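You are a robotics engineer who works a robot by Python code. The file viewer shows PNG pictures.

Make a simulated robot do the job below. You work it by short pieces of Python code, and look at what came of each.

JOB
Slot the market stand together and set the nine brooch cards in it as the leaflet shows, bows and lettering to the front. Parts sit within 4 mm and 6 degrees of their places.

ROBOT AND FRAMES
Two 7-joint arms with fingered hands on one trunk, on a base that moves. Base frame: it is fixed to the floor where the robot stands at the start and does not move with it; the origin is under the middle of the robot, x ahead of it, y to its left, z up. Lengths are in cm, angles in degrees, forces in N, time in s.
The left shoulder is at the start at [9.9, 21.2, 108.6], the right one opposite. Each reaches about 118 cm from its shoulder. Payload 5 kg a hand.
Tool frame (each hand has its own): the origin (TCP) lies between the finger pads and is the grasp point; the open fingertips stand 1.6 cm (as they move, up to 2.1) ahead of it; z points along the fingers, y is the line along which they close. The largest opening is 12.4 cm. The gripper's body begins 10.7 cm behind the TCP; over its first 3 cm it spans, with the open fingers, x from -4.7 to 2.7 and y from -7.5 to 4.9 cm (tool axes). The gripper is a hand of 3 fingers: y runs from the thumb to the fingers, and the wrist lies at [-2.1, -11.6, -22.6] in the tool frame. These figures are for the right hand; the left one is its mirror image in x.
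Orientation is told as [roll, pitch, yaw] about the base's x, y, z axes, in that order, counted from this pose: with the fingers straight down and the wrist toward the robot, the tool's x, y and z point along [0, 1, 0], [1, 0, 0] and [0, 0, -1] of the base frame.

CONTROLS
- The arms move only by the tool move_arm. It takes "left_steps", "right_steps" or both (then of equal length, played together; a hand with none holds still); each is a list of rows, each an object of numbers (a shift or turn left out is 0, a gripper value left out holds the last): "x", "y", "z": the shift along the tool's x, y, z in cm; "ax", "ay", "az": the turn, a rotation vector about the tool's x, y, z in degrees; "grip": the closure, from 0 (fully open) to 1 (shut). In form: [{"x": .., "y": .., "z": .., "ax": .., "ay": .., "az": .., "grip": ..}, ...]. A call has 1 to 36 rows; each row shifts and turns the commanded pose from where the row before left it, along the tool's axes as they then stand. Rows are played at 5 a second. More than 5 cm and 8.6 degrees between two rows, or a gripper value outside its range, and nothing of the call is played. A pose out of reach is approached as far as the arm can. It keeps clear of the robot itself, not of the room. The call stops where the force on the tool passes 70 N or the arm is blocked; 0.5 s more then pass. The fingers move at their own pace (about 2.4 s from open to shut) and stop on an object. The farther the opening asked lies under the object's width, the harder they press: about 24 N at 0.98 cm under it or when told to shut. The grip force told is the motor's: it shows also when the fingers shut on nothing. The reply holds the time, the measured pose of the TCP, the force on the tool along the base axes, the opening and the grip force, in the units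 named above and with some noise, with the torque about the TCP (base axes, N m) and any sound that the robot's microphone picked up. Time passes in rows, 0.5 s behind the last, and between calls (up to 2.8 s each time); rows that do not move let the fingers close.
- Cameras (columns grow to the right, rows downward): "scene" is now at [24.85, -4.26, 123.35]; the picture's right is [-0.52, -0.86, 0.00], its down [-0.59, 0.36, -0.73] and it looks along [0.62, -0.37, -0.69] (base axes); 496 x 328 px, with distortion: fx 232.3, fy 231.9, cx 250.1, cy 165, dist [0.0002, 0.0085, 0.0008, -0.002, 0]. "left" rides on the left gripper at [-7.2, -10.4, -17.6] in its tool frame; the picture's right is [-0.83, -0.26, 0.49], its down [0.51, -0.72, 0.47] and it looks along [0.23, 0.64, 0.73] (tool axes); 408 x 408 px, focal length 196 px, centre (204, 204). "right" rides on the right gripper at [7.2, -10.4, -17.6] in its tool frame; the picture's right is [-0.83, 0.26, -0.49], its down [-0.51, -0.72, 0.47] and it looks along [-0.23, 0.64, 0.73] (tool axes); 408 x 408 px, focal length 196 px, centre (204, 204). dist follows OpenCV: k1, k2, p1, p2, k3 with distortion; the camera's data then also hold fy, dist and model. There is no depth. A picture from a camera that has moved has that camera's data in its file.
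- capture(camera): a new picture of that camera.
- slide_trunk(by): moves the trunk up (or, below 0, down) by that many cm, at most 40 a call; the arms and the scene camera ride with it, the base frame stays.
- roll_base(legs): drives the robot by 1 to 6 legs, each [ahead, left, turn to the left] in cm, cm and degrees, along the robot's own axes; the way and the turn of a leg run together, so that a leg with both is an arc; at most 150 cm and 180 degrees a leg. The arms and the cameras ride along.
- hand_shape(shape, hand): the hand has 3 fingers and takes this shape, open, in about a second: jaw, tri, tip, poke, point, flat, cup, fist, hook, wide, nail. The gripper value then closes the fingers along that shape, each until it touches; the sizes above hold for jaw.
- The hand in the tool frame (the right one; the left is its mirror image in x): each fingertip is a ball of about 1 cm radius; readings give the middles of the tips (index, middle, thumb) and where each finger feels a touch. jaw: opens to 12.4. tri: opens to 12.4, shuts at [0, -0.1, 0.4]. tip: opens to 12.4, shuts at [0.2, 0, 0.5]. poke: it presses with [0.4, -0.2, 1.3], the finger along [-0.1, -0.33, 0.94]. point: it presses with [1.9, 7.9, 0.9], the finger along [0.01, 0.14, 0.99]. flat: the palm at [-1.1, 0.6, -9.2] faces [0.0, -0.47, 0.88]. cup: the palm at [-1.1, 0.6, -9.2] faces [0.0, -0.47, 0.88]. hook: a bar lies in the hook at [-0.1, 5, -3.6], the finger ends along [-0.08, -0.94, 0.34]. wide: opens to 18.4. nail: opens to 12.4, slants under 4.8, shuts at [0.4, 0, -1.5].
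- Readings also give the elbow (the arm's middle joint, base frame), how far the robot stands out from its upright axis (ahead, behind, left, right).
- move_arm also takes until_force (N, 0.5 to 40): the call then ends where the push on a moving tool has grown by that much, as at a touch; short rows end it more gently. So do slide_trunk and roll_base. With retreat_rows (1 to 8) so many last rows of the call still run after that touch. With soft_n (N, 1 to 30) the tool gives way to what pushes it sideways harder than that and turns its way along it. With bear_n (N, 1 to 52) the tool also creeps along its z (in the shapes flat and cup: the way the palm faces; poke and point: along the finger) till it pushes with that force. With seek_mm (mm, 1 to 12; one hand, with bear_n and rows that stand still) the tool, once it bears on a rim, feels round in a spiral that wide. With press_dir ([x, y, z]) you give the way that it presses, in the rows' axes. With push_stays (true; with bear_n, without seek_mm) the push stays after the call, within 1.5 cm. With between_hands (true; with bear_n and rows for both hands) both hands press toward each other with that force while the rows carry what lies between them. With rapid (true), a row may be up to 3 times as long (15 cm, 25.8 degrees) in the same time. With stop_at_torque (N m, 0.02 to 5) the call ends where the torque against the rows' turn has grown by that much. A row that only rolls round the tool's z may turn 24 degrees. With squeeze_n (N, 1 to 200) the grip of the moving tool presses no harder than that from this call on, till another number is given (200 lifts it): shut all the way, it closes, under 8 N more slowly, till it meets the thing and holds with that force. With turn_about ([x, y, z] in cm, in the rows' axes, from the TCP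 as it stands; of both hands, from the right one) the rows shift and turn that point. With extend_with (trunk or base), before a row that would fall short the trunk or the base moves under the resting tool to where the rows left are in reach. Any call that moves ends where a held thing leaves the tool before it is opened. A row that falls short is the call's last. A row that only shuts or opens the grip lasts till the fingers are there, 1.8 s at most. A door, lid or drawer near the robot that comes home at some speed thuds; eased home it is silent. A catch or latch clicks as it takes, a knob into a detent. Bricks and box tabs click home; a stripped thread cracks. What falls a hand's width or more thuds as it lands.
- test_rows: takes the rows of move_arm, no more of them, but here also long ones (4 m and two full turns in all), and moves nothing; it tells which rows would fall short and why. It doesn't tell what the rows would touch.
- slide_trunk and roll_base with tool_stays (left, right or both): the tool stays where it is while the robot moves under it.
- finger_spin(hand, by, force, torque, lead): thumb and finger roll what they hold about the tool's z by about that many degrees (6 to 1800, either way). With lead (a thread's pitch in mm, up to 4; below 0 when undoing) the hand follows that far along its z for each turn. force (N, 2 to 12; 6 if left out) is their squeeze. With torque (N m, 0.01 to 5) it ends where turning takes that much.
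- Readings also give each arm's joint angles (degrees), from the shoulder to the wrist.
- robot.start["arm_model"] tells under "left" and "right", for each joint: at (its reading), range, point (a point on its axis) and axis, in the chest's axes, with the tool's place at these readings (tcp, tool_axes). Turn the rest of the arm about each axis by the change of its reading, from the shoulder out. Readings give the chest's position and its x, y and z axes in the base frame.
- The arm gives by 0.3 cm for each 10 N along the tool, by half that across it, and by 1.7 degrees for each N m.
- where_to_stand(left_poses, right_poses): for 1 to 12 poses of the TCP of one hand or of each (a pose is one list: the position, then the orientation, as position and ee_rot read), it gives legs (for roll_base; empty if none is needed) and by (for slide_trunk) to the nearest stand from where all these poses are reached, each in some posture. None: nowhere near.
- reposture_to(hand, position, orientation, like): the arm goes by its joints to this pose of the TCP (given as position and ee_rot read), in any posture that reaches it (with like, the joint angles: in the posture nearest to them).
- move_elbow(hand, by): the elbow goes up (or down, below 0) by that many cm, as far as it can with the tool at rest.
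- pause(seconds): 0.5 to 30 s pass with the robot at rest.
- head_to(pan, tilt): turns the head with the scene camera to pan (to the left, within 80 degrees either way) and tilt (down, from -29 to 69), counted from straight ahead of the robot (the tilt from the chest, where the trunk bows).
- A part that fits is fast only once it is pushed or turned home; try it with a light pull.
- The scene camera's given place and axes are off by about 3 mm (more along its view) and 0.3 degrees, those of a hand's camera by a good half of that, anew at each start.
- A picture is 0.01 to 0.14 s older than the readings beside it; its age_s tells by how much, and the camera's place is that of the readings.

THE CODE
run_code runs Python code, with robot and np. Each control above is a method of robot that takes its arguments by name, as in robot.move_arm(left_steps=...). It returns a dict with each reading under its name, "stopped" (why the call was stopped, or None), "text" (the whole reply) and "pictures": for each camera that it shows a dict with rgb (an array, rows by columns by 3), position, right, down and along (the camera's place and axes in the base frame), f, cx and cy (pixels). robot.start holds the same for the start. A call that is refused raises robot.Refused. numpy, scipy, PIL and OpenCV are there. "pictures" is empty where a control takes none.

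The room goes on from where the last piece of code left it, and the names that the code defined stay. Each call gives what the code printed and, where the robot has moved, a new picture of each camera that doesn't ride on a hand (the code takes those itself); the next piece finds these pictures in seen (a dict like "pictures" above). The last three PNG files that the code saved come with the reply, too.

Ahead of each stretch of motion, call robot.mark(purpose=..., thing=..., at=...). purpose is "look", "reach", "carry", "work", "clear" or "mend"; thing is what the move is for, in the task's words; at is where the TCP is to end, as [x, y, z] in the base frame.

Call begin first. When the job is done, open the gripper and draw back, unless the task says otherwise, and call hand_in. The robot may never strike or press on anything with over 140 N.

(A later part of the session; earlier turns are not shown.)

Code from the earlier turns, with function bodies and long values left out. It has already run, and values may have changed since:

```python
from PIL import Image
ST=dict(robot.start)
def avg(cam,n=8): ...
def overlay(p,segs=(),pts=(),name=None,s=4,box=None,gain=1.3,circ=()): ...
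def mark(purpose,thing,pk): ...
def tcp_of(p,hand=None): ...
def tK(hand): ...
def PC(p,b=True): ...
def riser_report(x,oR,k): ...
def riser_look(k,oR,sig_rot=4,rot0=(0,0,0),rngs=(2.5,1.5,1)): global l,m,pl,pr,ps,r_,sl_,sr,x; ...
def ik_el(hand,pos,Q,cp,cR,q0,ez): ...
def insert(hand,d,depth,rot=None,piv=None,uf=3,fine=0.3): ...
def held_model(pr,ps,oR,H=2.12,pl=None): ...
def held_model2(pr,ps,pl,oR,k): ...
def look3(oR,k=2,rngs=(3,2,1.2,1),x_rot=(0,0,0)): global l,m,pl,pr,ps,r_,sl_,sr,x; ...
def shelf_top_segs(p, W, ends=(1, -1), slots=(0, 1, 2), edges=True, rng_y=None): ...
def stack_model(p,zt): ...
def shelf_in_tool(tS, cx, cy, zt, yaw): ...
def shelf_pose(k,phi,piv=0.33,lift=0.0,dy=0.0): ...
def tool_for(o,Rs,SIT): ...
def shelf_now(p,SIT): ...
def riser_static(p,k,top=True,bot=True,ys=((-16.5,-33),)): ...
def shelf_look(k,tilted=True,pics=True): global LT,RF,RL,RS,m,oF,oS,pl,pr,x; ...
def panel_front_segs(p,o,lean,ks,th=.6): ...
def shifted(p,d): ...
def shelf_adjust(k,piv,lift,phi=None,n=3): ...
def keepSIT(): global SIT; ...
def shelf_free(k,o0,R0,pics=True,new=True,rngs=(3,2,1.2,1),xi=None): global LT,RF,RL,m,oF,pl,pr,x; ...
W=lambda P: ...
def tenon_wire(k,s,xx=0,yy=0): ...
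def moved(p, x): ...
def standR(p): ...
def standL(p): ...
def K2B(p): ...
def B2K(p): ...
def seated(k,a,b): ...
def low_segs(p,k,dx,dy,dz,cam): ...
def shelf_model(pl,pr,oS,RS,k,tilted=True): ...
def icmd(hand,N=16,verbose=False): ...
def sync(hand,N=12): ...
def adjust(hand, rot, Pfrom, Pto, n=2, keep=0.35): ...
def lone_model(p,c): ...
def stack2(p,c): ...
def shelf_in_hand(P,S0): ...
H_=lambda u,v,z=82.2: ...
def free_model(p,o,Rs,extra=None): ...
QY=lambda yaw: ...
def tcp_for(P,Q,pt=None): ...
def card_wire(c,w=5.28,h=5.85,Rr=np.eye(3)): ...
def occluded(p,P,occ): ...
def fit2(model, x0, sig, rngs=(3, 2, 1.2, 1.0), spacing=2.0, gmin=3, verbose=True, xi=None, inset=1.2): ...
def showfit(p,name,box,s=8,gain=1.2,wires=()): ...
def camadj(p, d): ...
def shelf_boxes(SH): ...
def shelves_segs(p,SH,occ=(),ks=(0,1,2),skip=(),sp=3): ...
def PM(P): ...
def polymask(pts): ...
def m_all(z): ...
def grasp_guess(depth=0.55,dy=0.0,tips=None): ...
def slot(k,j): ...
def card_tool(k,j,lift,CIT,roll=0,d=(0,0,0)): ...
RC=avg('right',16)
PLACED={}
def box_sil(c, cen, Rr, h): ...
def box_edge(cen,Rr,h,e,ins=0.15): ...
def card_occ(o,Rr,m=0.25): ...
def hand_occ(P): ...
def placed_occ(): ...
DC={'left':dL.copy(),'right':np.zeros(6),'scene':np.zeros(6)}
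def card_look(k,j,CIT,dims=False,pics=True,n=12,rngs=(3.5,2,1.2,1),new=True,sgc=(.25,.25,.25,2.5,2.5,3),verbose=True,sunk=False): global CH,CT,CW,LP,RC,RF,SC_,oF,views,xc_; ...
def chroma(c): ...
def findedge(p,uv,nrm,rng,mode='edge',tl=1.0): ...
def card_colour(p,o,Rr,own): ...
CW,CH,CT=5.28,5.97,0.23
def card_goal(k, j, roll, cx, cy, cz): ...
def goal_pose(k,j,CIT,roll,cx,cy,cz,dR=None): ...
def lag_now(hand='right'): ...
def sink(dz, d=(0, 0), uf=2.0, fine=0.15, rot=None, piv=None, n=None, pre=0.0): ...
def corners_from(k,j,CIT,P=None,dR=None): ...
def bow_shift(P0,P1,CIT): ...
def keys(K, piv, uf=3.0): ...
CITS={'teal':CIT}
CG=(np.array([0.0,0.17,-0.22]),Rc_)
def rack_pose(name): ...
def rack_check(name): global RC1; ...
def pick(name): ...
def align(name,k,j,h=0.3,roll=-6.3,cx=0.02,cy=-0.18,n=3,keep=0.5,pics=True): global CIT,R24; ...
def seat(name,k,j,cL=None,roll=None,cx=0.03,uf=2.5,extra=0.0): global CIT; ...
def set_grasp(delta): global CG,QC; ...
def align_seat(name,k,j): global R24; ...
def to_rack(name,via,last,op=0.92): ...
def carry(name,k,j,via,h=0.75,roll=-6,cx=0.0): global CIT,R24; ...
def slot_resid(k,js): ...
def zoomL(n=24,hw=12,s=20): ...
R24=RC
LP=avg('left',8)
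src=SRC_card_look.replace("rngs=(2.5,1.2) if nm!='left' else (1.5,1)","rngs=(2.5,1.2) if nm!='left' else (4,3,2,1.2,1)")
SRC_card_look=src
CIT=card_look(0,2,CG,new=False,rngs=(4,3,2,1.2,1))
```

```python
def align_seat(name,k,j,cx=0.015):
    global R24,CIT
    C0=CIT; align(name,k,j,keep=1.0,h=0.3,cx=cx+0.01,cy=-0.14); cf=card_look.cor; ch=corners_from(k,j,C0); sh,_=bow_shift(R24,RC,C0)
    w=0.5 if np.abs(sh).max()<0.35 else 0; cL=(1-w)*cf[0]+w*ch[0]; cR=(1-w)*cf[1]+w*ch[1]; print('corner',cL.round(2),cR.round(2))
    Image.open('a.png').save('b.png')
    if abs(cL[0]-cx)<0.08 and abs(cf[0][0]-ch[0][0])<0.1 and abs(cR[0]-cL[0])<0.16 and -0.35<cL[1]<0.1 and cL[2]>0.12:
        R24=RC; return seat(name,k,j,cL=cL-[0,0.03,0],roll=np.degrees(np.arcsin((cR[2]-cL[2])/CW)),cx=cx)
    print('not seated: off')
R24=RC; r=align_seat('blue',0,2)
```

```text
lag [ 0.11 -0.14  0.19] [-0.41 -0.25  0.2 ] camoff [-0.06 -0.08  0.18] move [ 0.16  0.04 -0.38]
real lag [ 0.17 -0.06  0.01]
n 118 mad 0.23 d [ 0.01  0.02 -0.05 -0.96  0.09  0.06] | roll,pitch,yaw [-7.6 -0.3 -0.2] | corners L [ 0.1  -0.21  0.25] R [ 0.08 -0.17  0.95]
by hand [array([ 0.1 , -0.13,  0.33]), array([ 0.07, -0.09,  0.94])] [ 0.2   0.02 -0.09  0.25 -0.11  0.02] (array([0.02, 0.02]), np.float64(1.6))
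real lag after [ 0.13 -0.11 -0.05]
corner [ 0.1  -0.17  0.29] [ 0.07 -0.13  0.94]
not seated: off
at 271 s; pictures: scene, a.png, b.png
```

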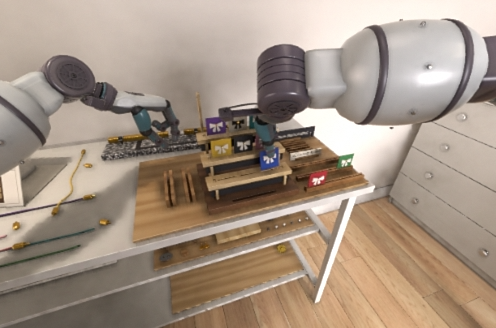

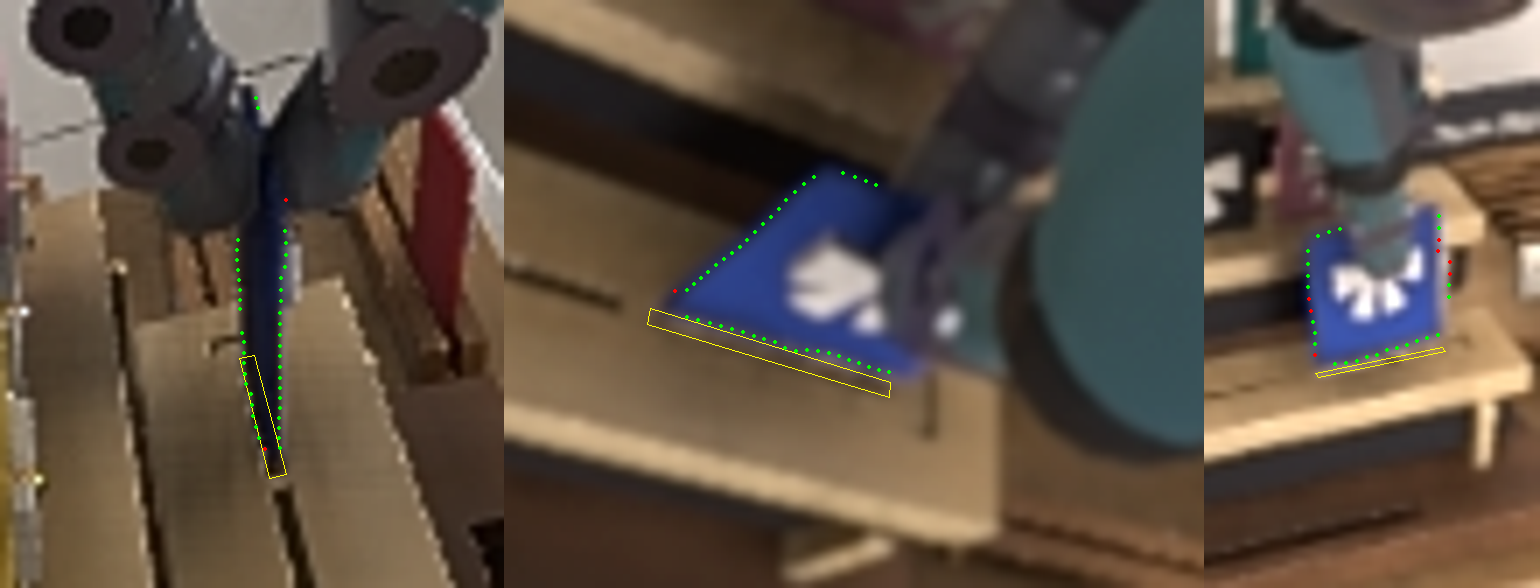

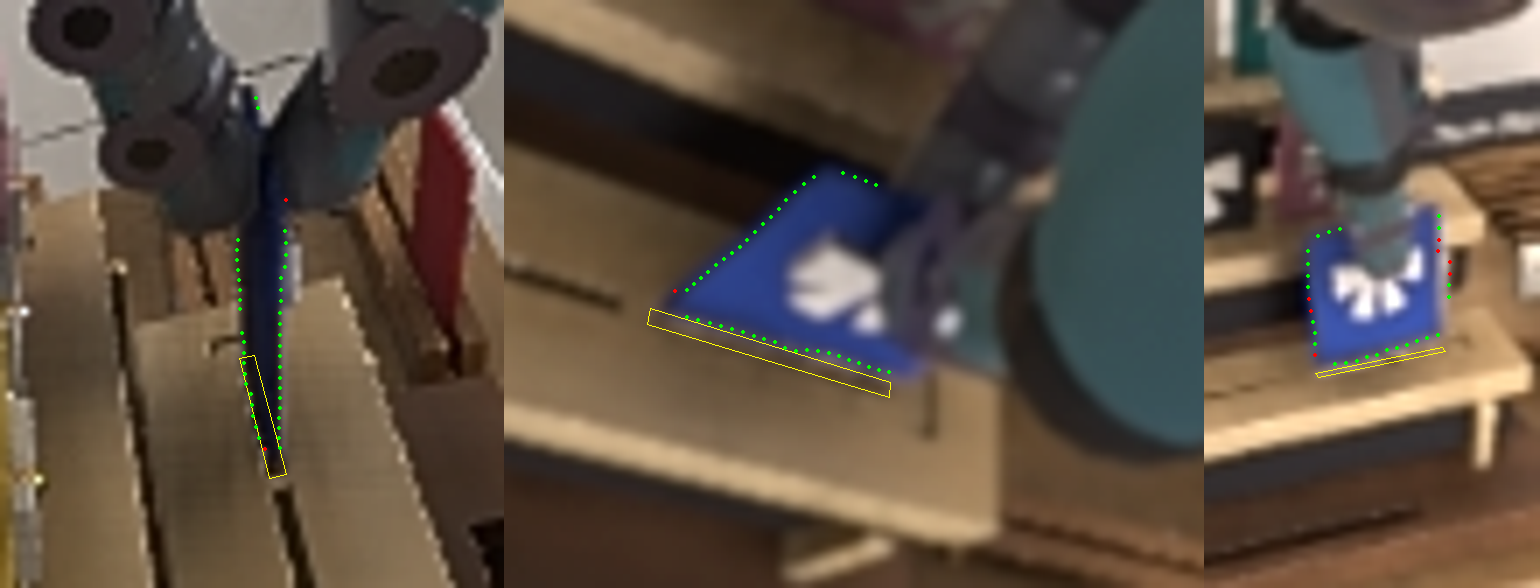

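```python
def nudge_seat(name,k,j,d,cx=0.015):
    global R24
    mark('carry',name+' brooch card',tK('right')+d)
    keys([(0,d[0]*.6,d[1]*.6,d[2]*.4),(0,*d)],slot(k,j),2.5)
    C=card_look(k,j,CIT,verbose=False,rngs=(2.5,1.5,1)); cf=card_look.cor; ch=corners_from(k,j,CIT); print('by hand',ch,bow_shift(R24,RC,CIT)); Image.open('a.png').save('b.png')
    cL=(cf[0]+ch[0])/2; cR=(cf[1]+ch[1])/2; print(cL.round(2),cR.round(2))
    if abs(cL[0]-cx)<0.06 and cL[2]>0.05: R24=RC; return seat(name,k,j,cL=cL-[0,0.03,0],roll=np.degrees(np.arcsin((cR[2]-cL[2])/CW)),cx=cx)
    print('not seated: off')
r=nudge_seat('blue',0,2,np.array([-0.08,0,-0.08]))
```

```text
F [0.1, 0.1, 0.0] stop None of 2 [] [[0.15, 0.19, 0.34], None, [0.18, -0.02, 0.45]] 271.5
n 120 mad 0.2 d [-0.05  0.02  0.04 -0.18 -0.55 -0.06] | roll,pitch,yaw [-7.8 -0.8 -0.3] | corners L [ 0.1  -0.31  0.26] R [ 0.07 -0.26  0.98]
by hand [array([ 0.09, -0.32,  0.23]), array([ 0.06, -0.27,  0.93])] (array([0.01, 0.01]), np.float64(1.5))
[ 0.1  -0.32  0.24] [ 0.06 -0.27  0.95]
not seated: off
at 272 s; pictures: scene, a.png, b.png
```

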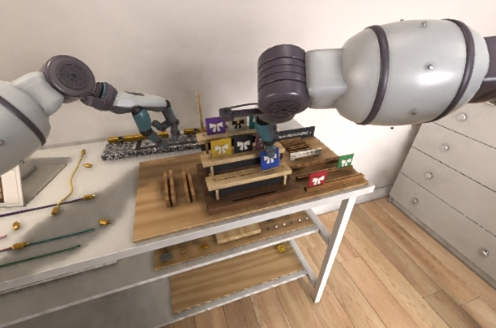

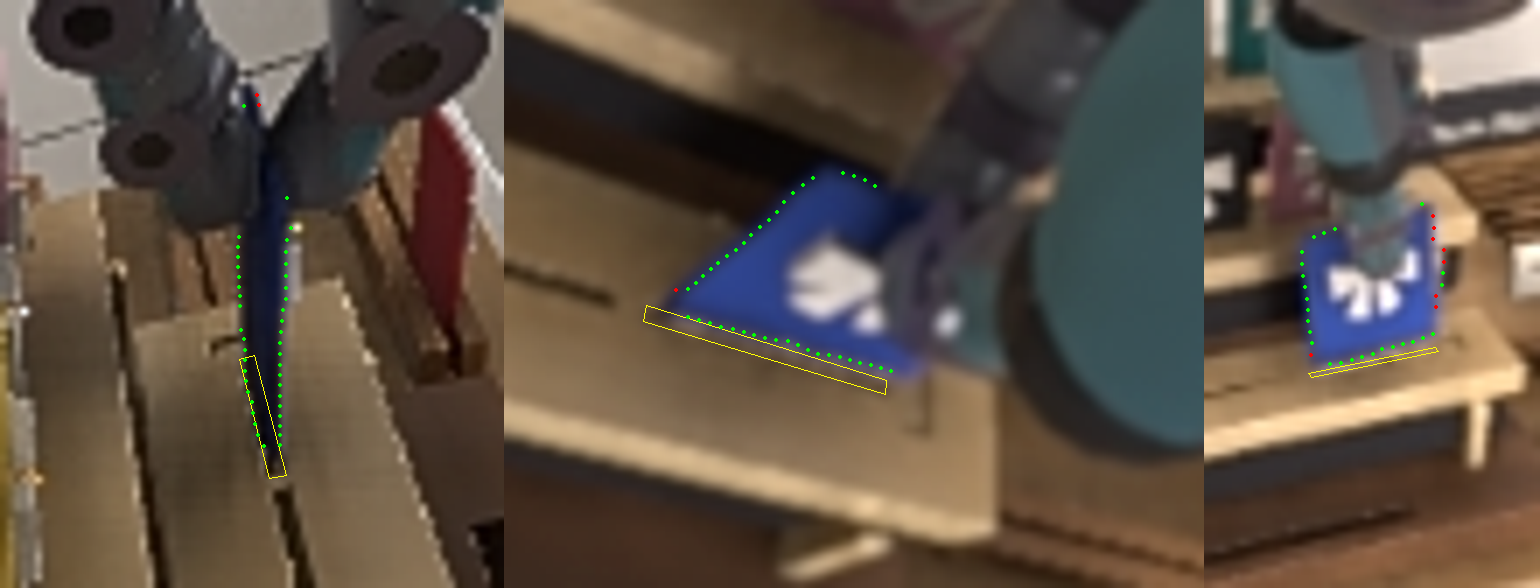

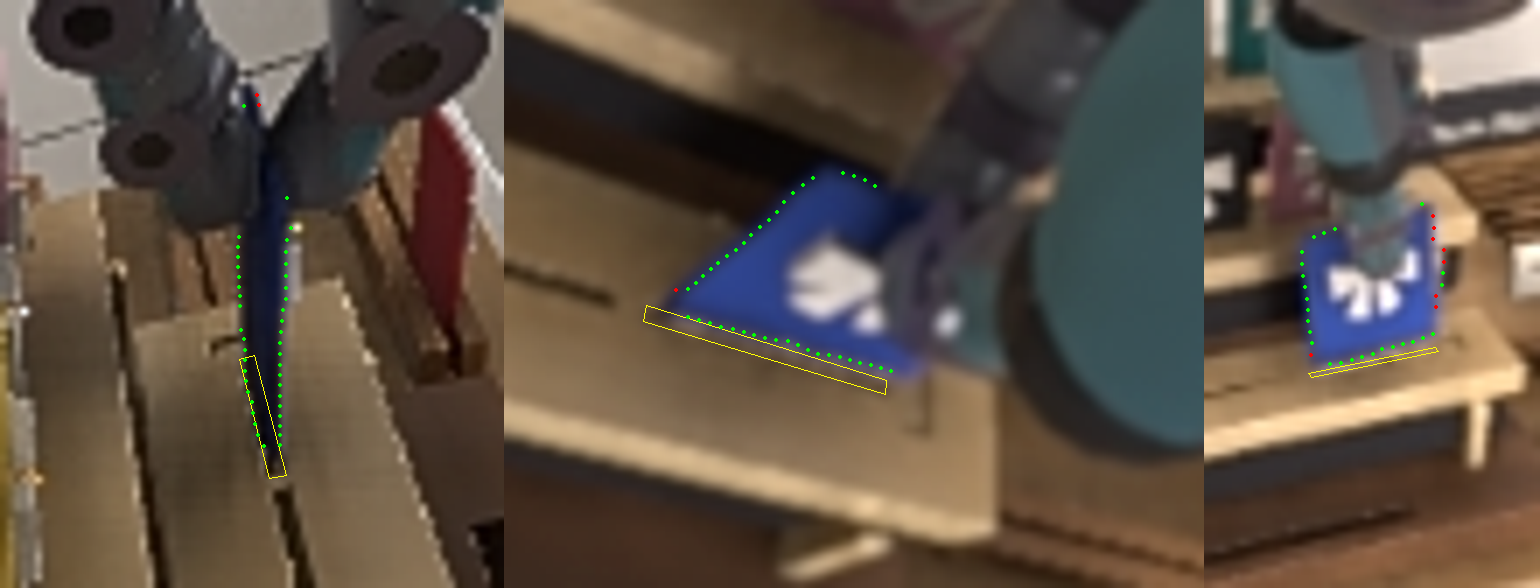

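```python
import inspect
C=card_look(0,2,CIT,verbose=False,rngs=(2.5,1.5,1)); print('by hand',corners_from(0,2,CIT),bow_shift(R24,RC,CIT))
```

```text
n 120 mad 0.2 d [-0.05  0.02  0.03 -0.12 -0.56 -0.07] | roll,pitch,yaw [-7.8 -0.8 -0.3] | corners L [ 0.1  -0.31  0.26] R [ 0.07 -0.26  0.98]
by hand [array([ 0.09, -0.32,  0.23]), array([ 0.06, -0.27,  0.94])] (array([0.01, 0.01]), np.float64(1.4))
at 272 s; pictures: a.png
```

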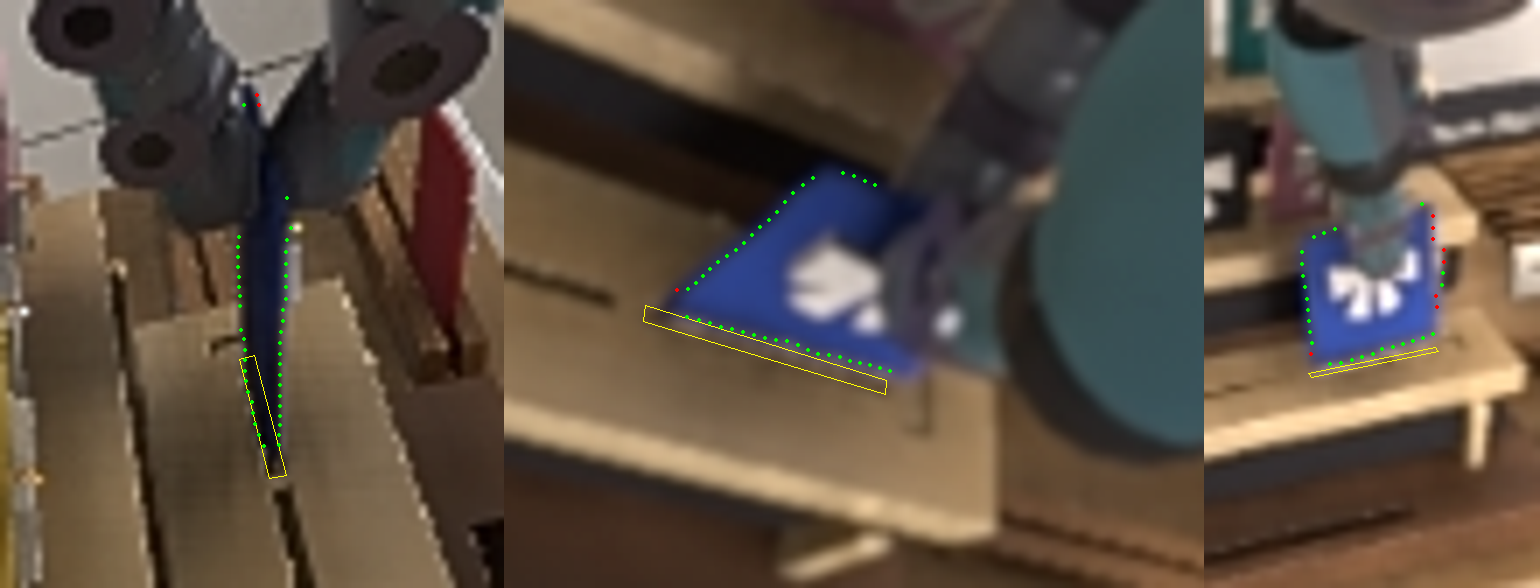

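```python
r=nudge_seat('blue',0,2,np.array([-0.08,0.12,-0.05]))
```

```text
F [-0.4, -0.1, -0.4] stop None of 2 [] [[0.17, 0.23, 0.32], None, [0.19, 0.03, 0.39]] 272.5
n 113 mad 0.23 d [-0.05  0.    0.08  0.16 -0.68 -0.66] | roll,pitch,yaw [-7.5 -1.  -0.9] | corners L [ 0.06 -0.18  0.22] R [-0.03 -0.13  0.91]
by hand [array([ 0.02, -0.2 ,  0.13]), array([-0.01, -0.15,  0.84])] (array([-0.13, -0.12]), np.float64(2.8))
[ 0.04 -0.19  0.18] [-0.02 -0.14  0.88]
F [0.0, -1.7, -0.2] stop stopped in row 8 (ri of 13 [] [[0.2, 0.32, 0.4], None, [0.18, 0.06, 0.31]] 274.6
n 113 mad 0.24 d [-0.08  0.05  0.14 -1.48 -0.68 -0.55] | roll,pitch,yaw [-5.9 -0.8 -1. ] | corners L [-0.01 -0.13 -0.29] R [-0.11 -0.1   0.25]
by hand [array([-0.03, -0.02, -0.38]), array([-0.07, -0.  ,  0.03])] (array([0.79, 0.15]), np.float64(6.2))
at 275 s; pictures: scene, b.png, a.png
```

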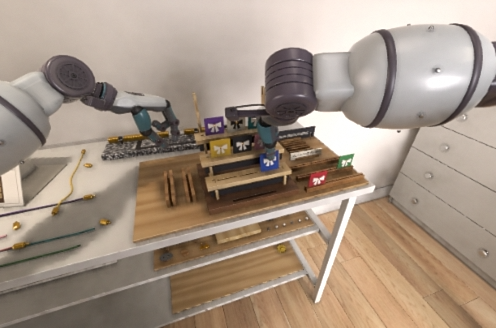

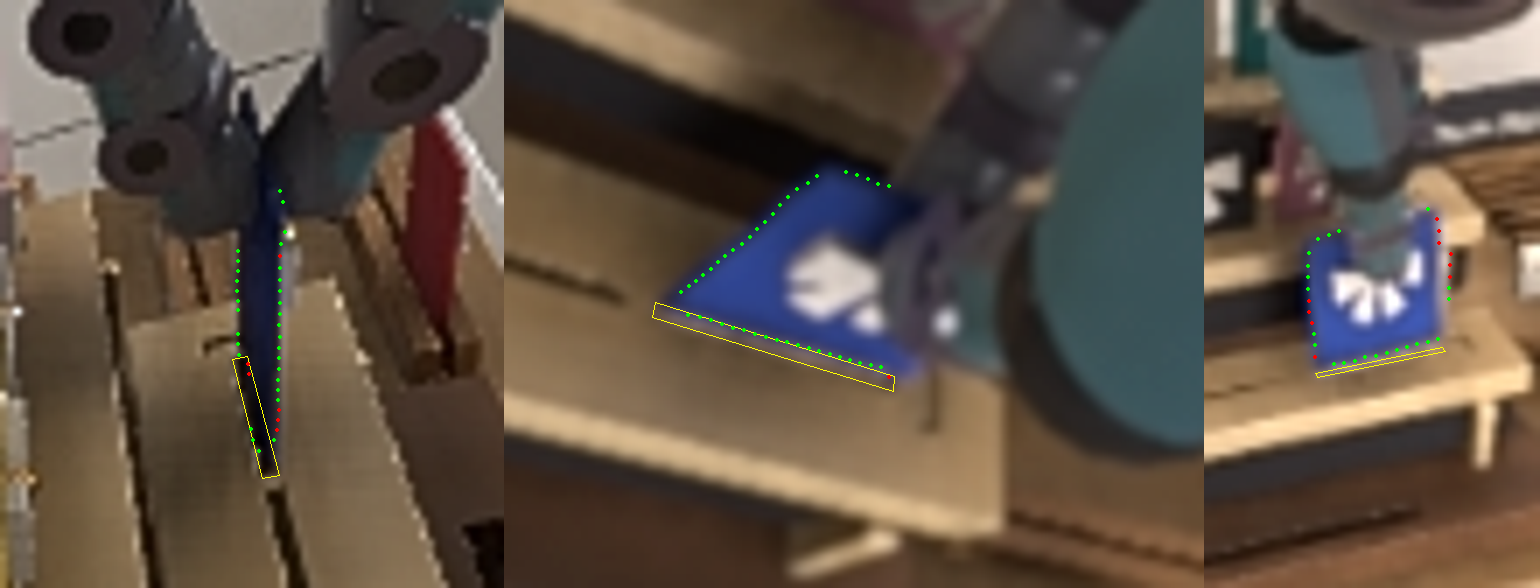

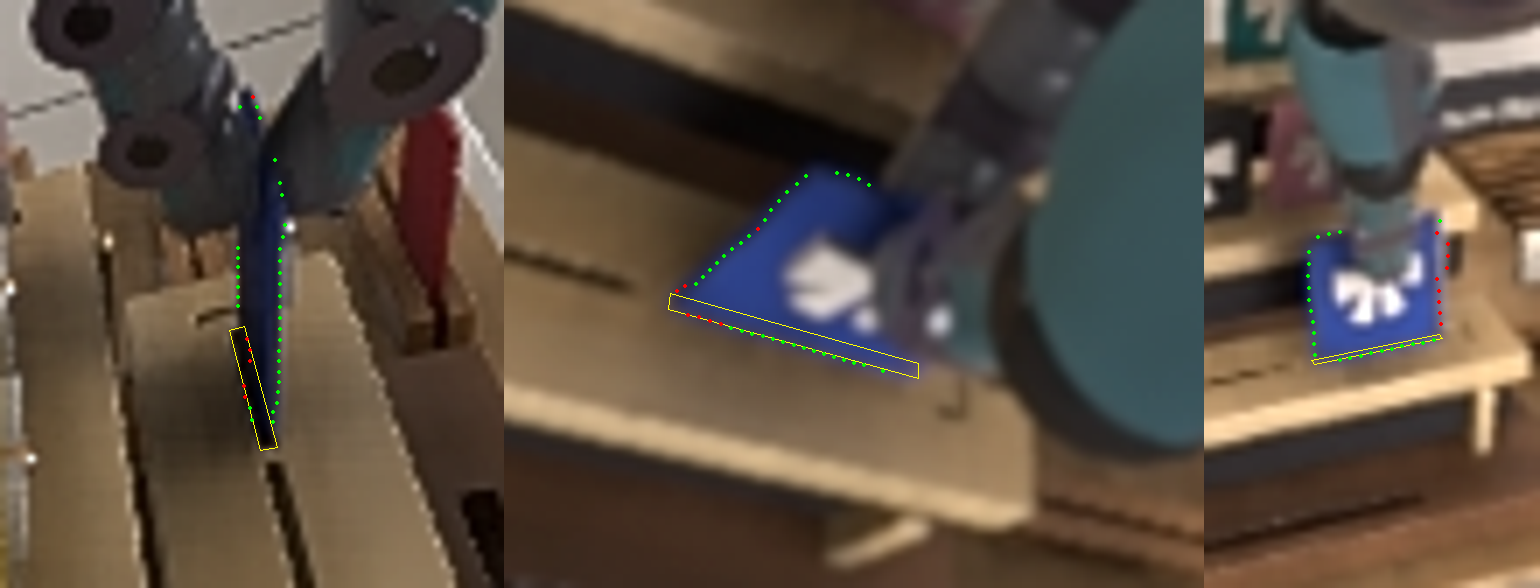

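```python
CIT=card_look(0,2,CIT,verbose=False,rngs=(2.5,1.5,1),pics=False); R24=RC
piv=slot(0,2)+[0,CW/2-0.1,0.0]
mark('carry','blue brooch card',tK('right')+[0,-0.5,-0.9])
K=[(0.6,0.02,-0.04,0),(1.8,0.03,-0.05,-0.04),(3.2,0.03,-0.05,-0.08),(4.5,0.03,-0.05,-0.12),(5.6,0.03,-0.05,-0.16)]+[(5.6,0.03,-0.07,-d) for d in (.3,.45,.58,.7)]
r=keys(K,piv,2.8); C=card_look(0,2,CIT,verbose=False,rngs=(2.5,1.5,1)); print('by hand',corners_from(0,2,CIT),bow_shift(R24,RC,CIT))
```

```text
n 113 mad 0.23 d [-0.08  0.04  0.14 -1.43 -0.73 -0.56] | roll,pitch,yaw [-5.8 -0.9 -1. ] | corners L [-0.01 -0.13 -0.29] R [-0.11 -0.1   0.25]
F [-0.1, 0.0, 1.7] stop None of 9 [] [[0.16, 0.32, 0.4], None, [0.23, 0.0, 0.44]] 276.8
n 65 mad 0.14 d [ 0.08 -0.03 -0.11 -0.91  0.27  0.13] | roll,pitch,yaw [-0.5 -0.3 -0.5] | corners L [ 0.01 -0.01 -0.88] R [-0.04 -0.01 -0.84]
by hand [array([-0.04,  0.12, -0.73]), array([-0.1 ,  0.12, -0.77])] (array([ 0.04, -0.08]), np.float64(3.3))
at 277 s; pictures: scene, a.png
```

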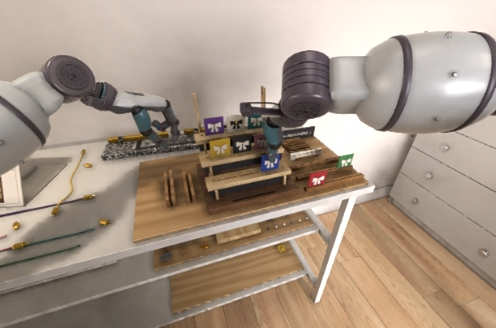

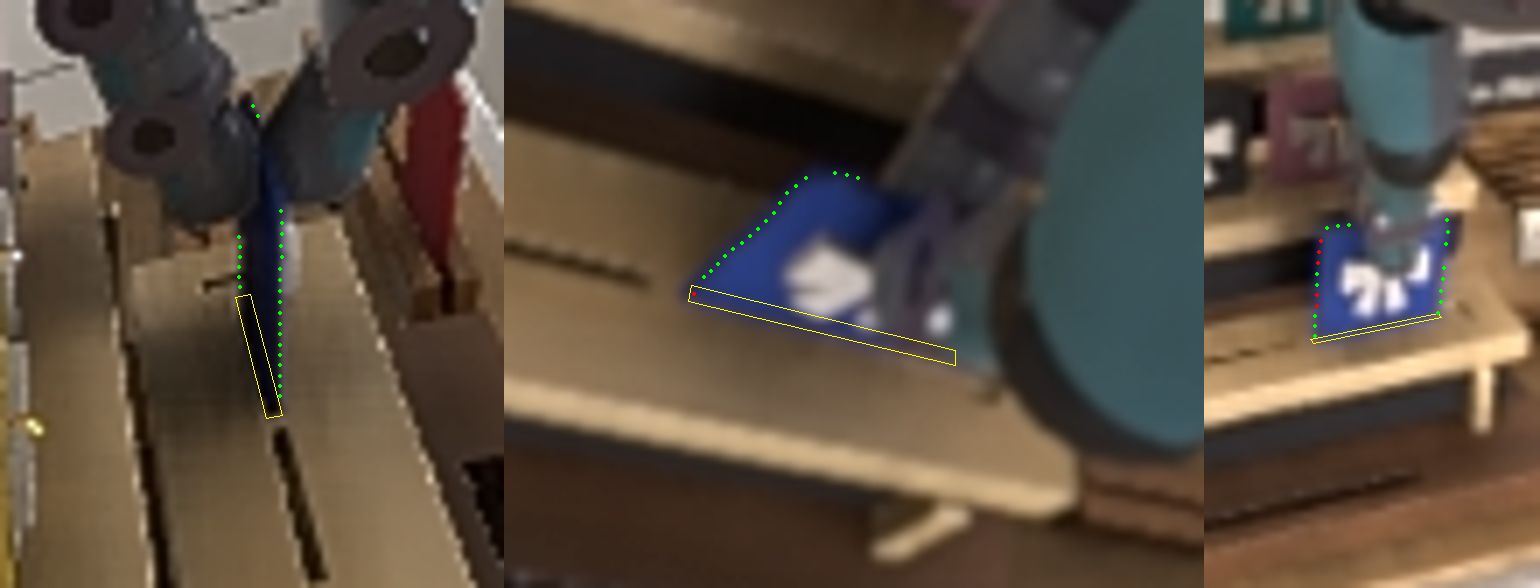

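```python
PLACED['blue']=(0,2); set_grasp(3)
r=to_rack('red',lambda c0:[c0+[-2,-2,3.0]],'blue')
```

```text
[-0.01 -0.08  0.64] [ -3.25420573  -6.08501758 -14.58289117]
touch after opening None [0.2, -0.4, 0.3]
7 every row is in reach
right fingertips at the last pose, as now bent (base frame): [[56.2, -42.6, 88.4], [53.5, -43.1, 95.1], [53.3, -42.2, 88.2]]
right K [ 54.84 -42.85  88.82] rot [-3.2, -6.0, -14.7] F [0.5, 0.0, -0.2] M [-0.01, 0.02, 0.01] gap 1.57 gf 0.2 t 280.3 stop None []
at 280 s; pictures: scene, b.png
```

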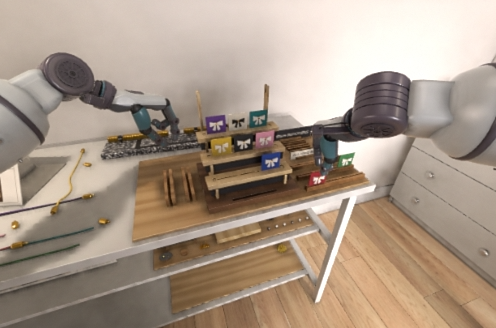

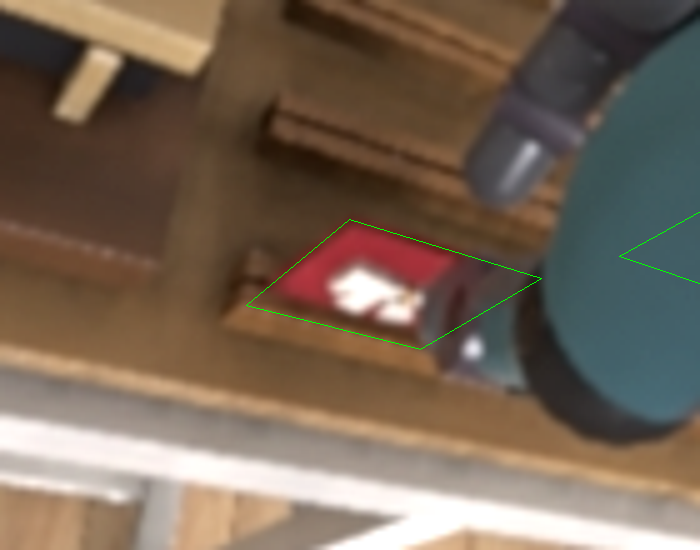

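```python
pick('red')
ys=slot(0,1)[1]; print(slot(0,1))
carry('red',0,1,lambda c0,hv,Qc:[((56.3,-37,95),Qc),((57.3,ys-1,95),None),(hv+[-1.2,0,0.8],None),(hv+[-0.25,0,0.4],None)],cx=0,h=0.75)
```

```text
grip 23.8 [[0.47, 0.84, 0.46], [-1.17, -0.51, -6.1], [-0.05, -0.87, 0.31]] [[0.36, 0.15, 0.5], None, [0.29, -0.01, 0.32]] [0.9, -2.2, 0.3]
[ 60.40042554 -24.73374919  86.87841128]
10 every row is in reach
right fingertips at the last pose, as now bent (base frame): [[61.3, -23.9, 93.2], [59.0, -24.0, 99.8], [59.6, -24.0, 93.3]]
right K [ 60.2  -24.4   93.72] rot [-9.1, -7.6, -14.0] F [-0.7, 1.5, 0.2] M [-0.02, 0.0, -0.02] gap 0.16 gf 10.6 t 285.6 stop None ['right_touch: [[0.17, 0.1, 0.34], -, [0.22, -0.1, 0.39]]']
[[0.41, 0.75, 0.37], [-1.18, -0.31, -7.04], [-0.04, -0.97, 0.21]] [-31.6, 130.9, 72.2, 123.8, 56.5, -88.3, 87.4]
n 136 mad 0.24 d [-0.1   0.12  0.04 -0.28  0.6  -0.27] | roll,pitch,yaw [-6.   0.5 -0.5] | corners L [-0.12 -0.23  0.95] R [-0.16 -0.2   1.5 ]
[ 0.09 -0.17  0.06  0.14  0.07 -0.1 ] [ 0.09  0.03 -0.31] [ 0.5 -0.4  0.1]
at 286 s; pictures: scene, a.png
```

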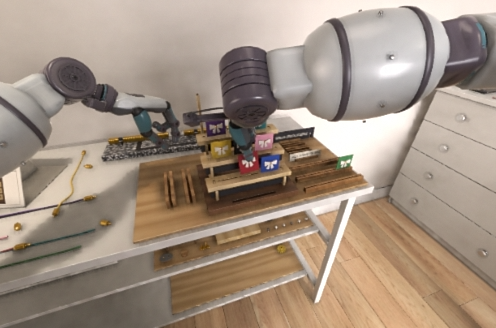

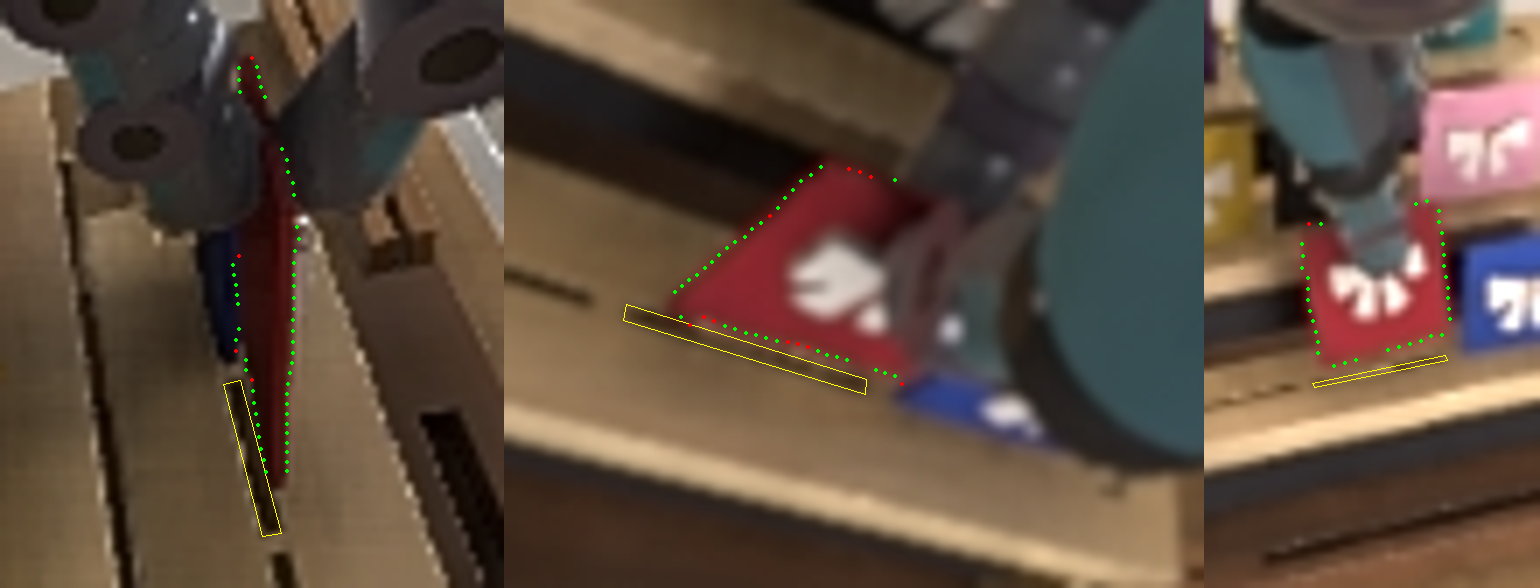

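```python
R24=RC
r=nudge_seat('red',0,1,np.array([0.135,0.03,-0.66]))
```

```text
F [0.3, -0.7, -0.5] stop None of 2 [] [[0.15, 0.18, 0.47], None, [0.3, -0.04, 0.34]] 286.4
n 137 mad 0.25 d [ 0.01 -0.03 -0.03 -0.74 -0.01  0.7 ] | roll,pitch,yaw [-6.7  0.3  0.3] | corners L [ 0.04 -0.15  0.2 ] R [ 0.07 -0.12  0.82]
by hand [array([ 0.05, -0.04,  0.26]), array([ 0.01, -0.02,  0.81])] (array([0.11, 0.1 ]), np.float64(3.3))
[ 0.05 -0.1   0.23] [ 0.04 -0.07  0.81]
F [-0.2, 0.1, 1.1] stop stopped in row 13 (r of 13 [] [[0.21, 0.15, 0.4], None, [0.15, -0.09, 0.38]] 289.7
n 69 mad 0.18 d [ 0.04  0.01 -0.03 -0.64  0.2   0.  ] | roll,pitch,yaw [-0.5  0.7 -0.5] | corners L [-0.    0.   -0.96] R [-0.05  0.   -0.91]
by hand [array([-0.02,  0.06, -0.9 ]), array([-0.07,  0.06, -0.91])] (array([ 0.12, -0.37]), np.float64(4.3))
at 290 s; pictures: scene, b.png, a.png
```

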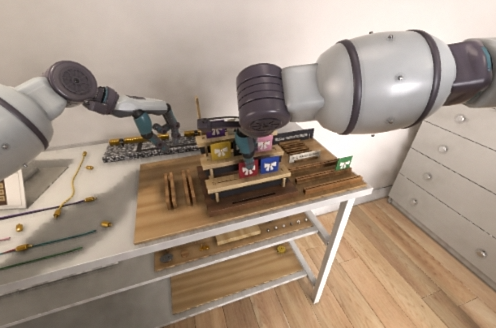

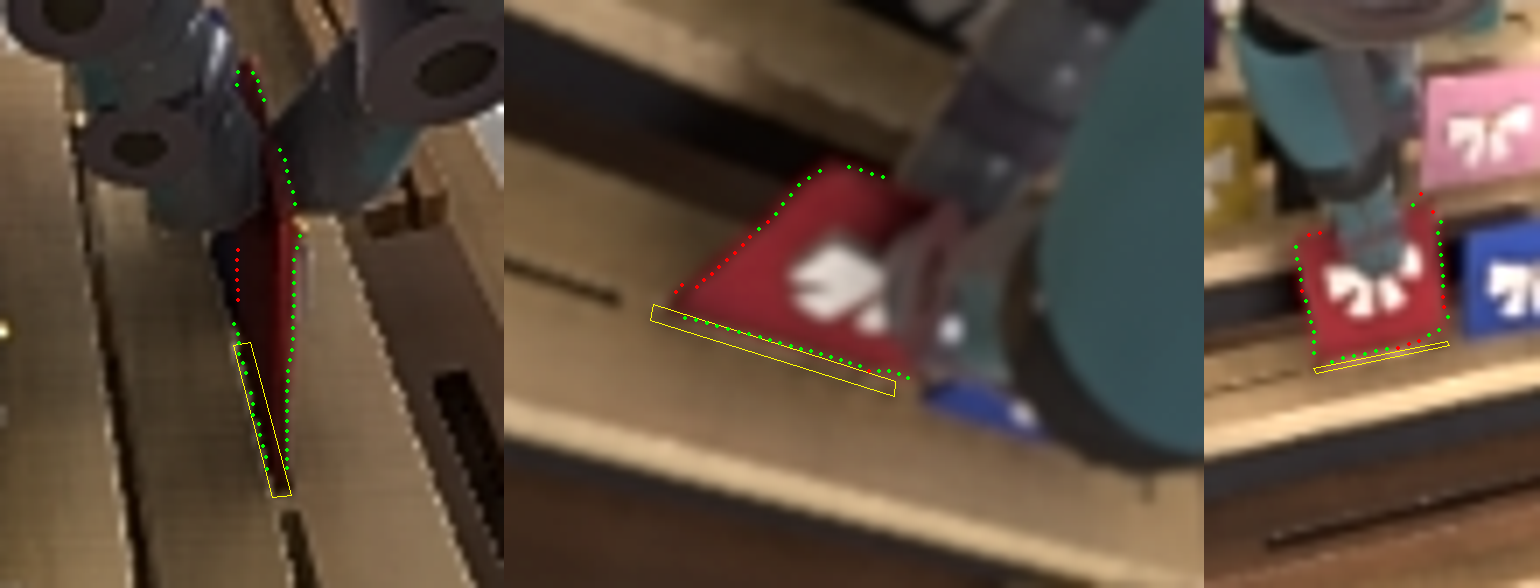

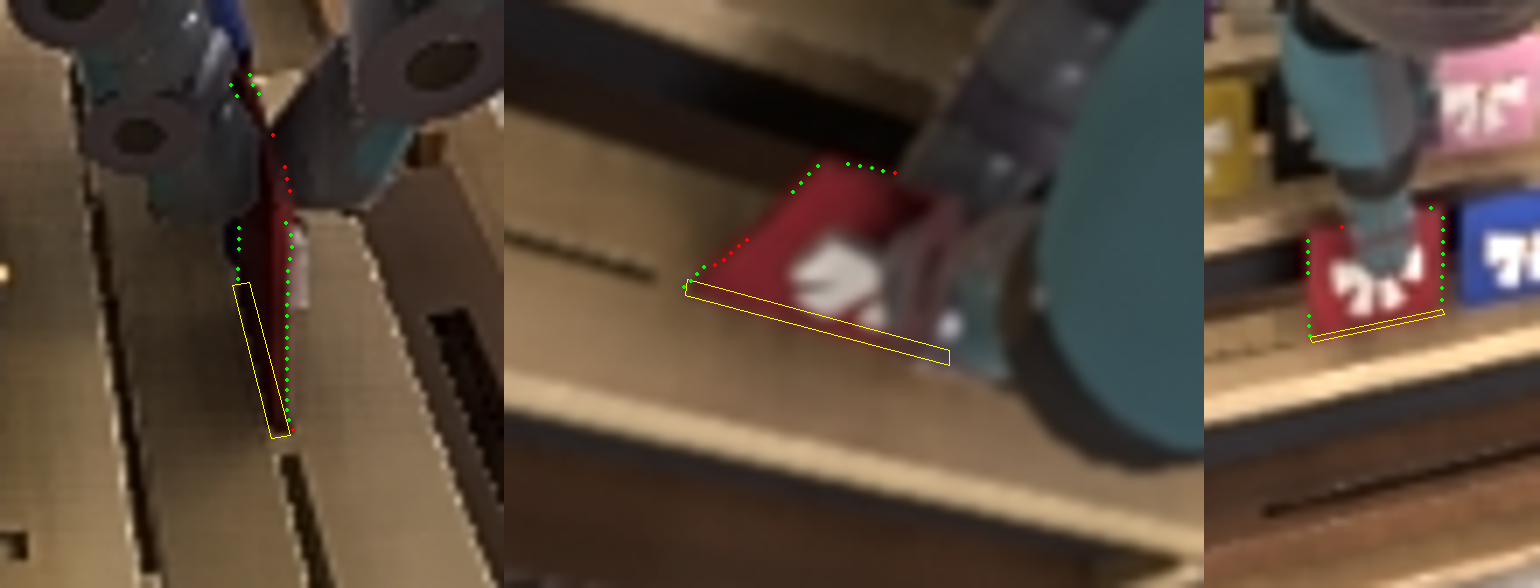

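```python
PLACED['red']=(0,1); set_grasp(4)
r=to_rack('green',lambda c0:[c0+[-1.8,-1.5,3.2],(58.7,-39,95)],'red')
```

```text
[-0.01 -0.08  0.64] [ -2.27585758  -5.8543887  -14.68464454]
touch after opening None [0.3, 0.8, -0.1]
12 every row is in reach
right fingertips at the last pose, as now bent (base frame): [[60.9, -55.8, 88.4], [58.1, -56.3, 95.0], [57.9, -55.3, 88.4]]
right K [ 59.91 -55.78  88.97] rot [-2.6, -5.9, -14.9] F [0.1, 0.2, -0.1] M [-0.04, -0.01, -0.02] gap 1.44 gf 0.1 t 294.3 stop None []
at 294 s; pictures: scene, b.png
```

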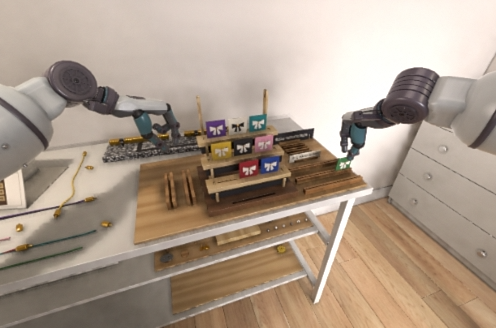

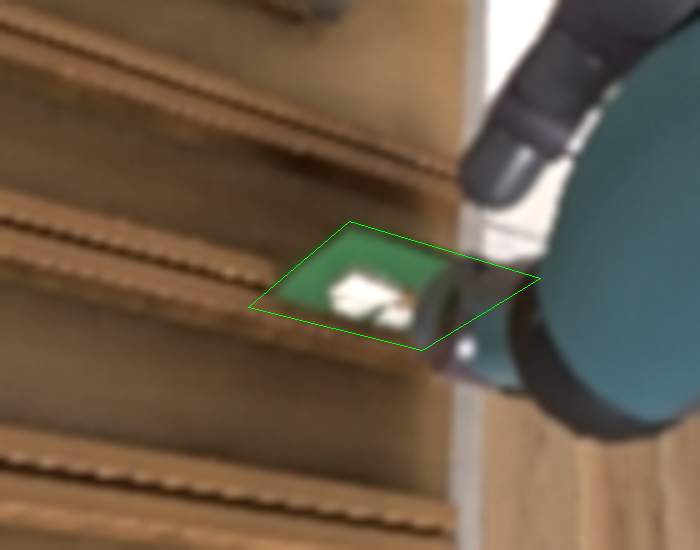

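```python
pick('green')
ys=slot(0,0)[1]; print(slot(0,0))
carry('green',0,0,lambda c0,hv,Qc:[((57.4,-38,95),Qc),((57.3,ys-1,95),None),(hv+[-1.2,0,0.8],None),(hv+[-0.25,0,0.4],None)],cx=0,h=0.75)
```

```text
grip 14.0 [[0.33, 0.91, 0.43], [-1.29, -0.37, -6.18], [0.0, -0.83, 0.22]] [[0.24, 0.2, 0.39], None, [0.17, -0.03, 0.39]] [0.9, 1.2, 0.9]
[ 60.42374213 -18.7337945   86.87841128]
15 every row is in reach
right fingertips at the last pose, as now bent (base frame): [[61.4, -18.1, 93.2], [59.2, -18.2, 99.9], [59.7, -18.0, 93.3]]
right K [ 60.11 -18.25  93.43] rot [-8.4, -7.1, -14.1] F [0.2, -0.4, -0.4] M [-0.02, -0.04, -0.05] gap 0.07 gf 24.1 t 300.4 stop None ['right_touch: [[0.3, 0.2, 0.4], -, [0.33, 0.0, 0.36]]']
[[0.58, 0.85, 0.48], [-1.28, -0.31, -7.03], [0.06, -0.73, 0.19]] [-33.2, 138.2, 73.6, 121.8, 58.1, -90.3, 92.5]
n 131 mad 0.19 d [ 0.04  0.16 -0.07  0.82  2.2   3.7 ] | roll,pitch,yaw [-5.   2.4  3.6] | corners L [-0.33  0.04  0.66] R [0.01 0.07 1.11]
[ 0.22 -0.03 -0.19  0.27  0.07 -0.09] [ 0.2   0.15 -0.19] [ 1.8  0.7 -3.9]
at 300 s; pictures: scene, a.png
```

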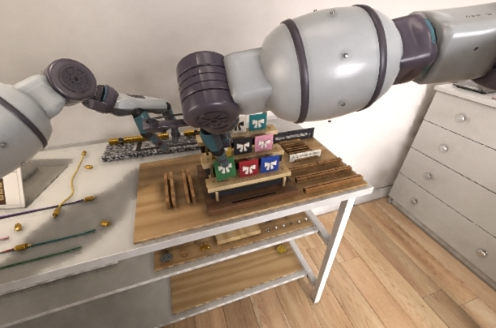

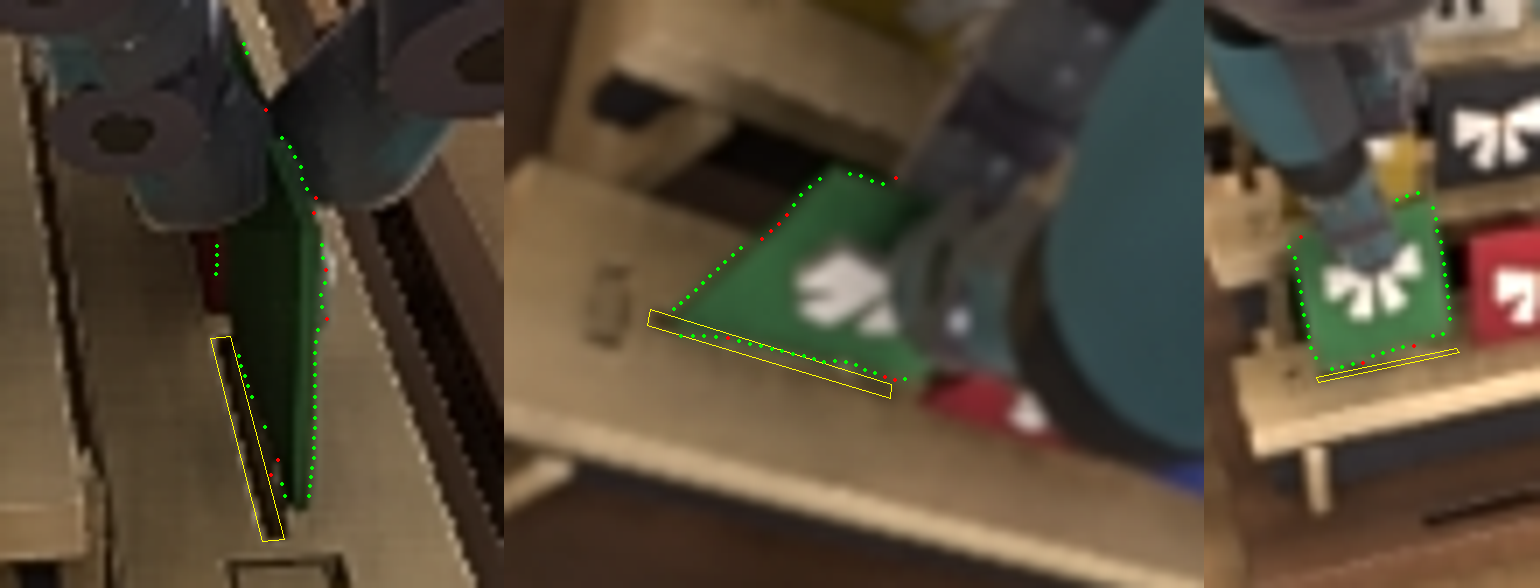

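```python
R24=RC; C0=CIT
cL=card_look.cor[0]; piv=slot(0,0)+[cL[0],CW/2+cL[1],cL[2]]
mark('carry','green brooch card',tK('right')+[0.2,-0.1,-0.4])
r=sink(0.36,d=(0.015-cL[0],-0.16-cL[1]),rot=(-1.3,-2.2,-3.6),piv=piv,n=3,uf=2.5)
CIT=card_look(0,0,C0,verbose=False,rngs=(2.5,1.5,1)); print('by hand',corners_from(0,0,C0),bow_shift(R24,RC,C0))
```

```text
moved [-0.01 -0.09 -0.37] F [-0.7, 0.5, -0.1] stop None [] [[0.41, 0.21, 0.35], None, [0.28, 0.06, 0.33]]
n 119 mad 0.18 d [-0.    0.03 -0.   -0.08  0.04 -0.49] | roll,pitch,yaw [-6.5 -0.  -0.6] | corners L [ 0.07 -0.19  0.37] R [ 0.02 -0.15  0.97]
by hand [array([ 0.06, -0.21,  0.37]), array([ 0.05, -0.18,  0.96])] (array([-0.05, -0.1 ]), np.float64(3.7))
at 302 s; pictures: scene, a.png
```

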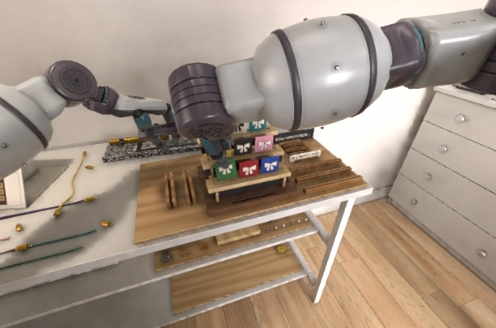

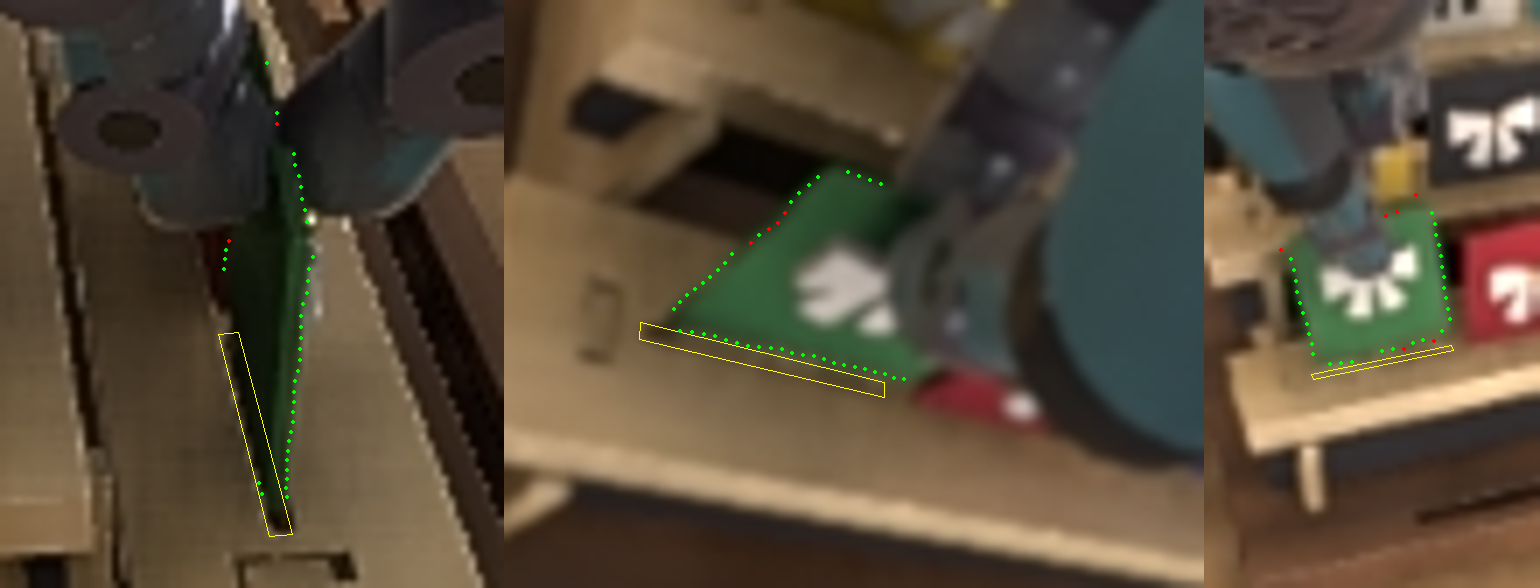

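```python
R24=RC
r=seat('green',0,0,cL=(0.065,-0.21,0.37),roll=6.5,cx=-0.005)
```

```text
F [1.1, -0.3, 1.5] stop None of 14 [] [[0.47, 0.32, 0.38], None, [0.4, 0.01, 0.35]] 304.8
n 64 mad 0.12 d [-0.01  0.01  0.07 -0.23 -0.69  0.36] | roll,pitch,yaw [-0.1 -0.7 -0.1] | corners L [-0.02  0.06 -0.88] R [-0.03  0.06 -0.87]
by hand [array([-0.06,  0.07, -0.94]), array([-0.11,  0.07, -0.95])] (array([-0.03, -0.4 ]), np.float64(5.4))
at 305 s; pictures: scene, a.png
```

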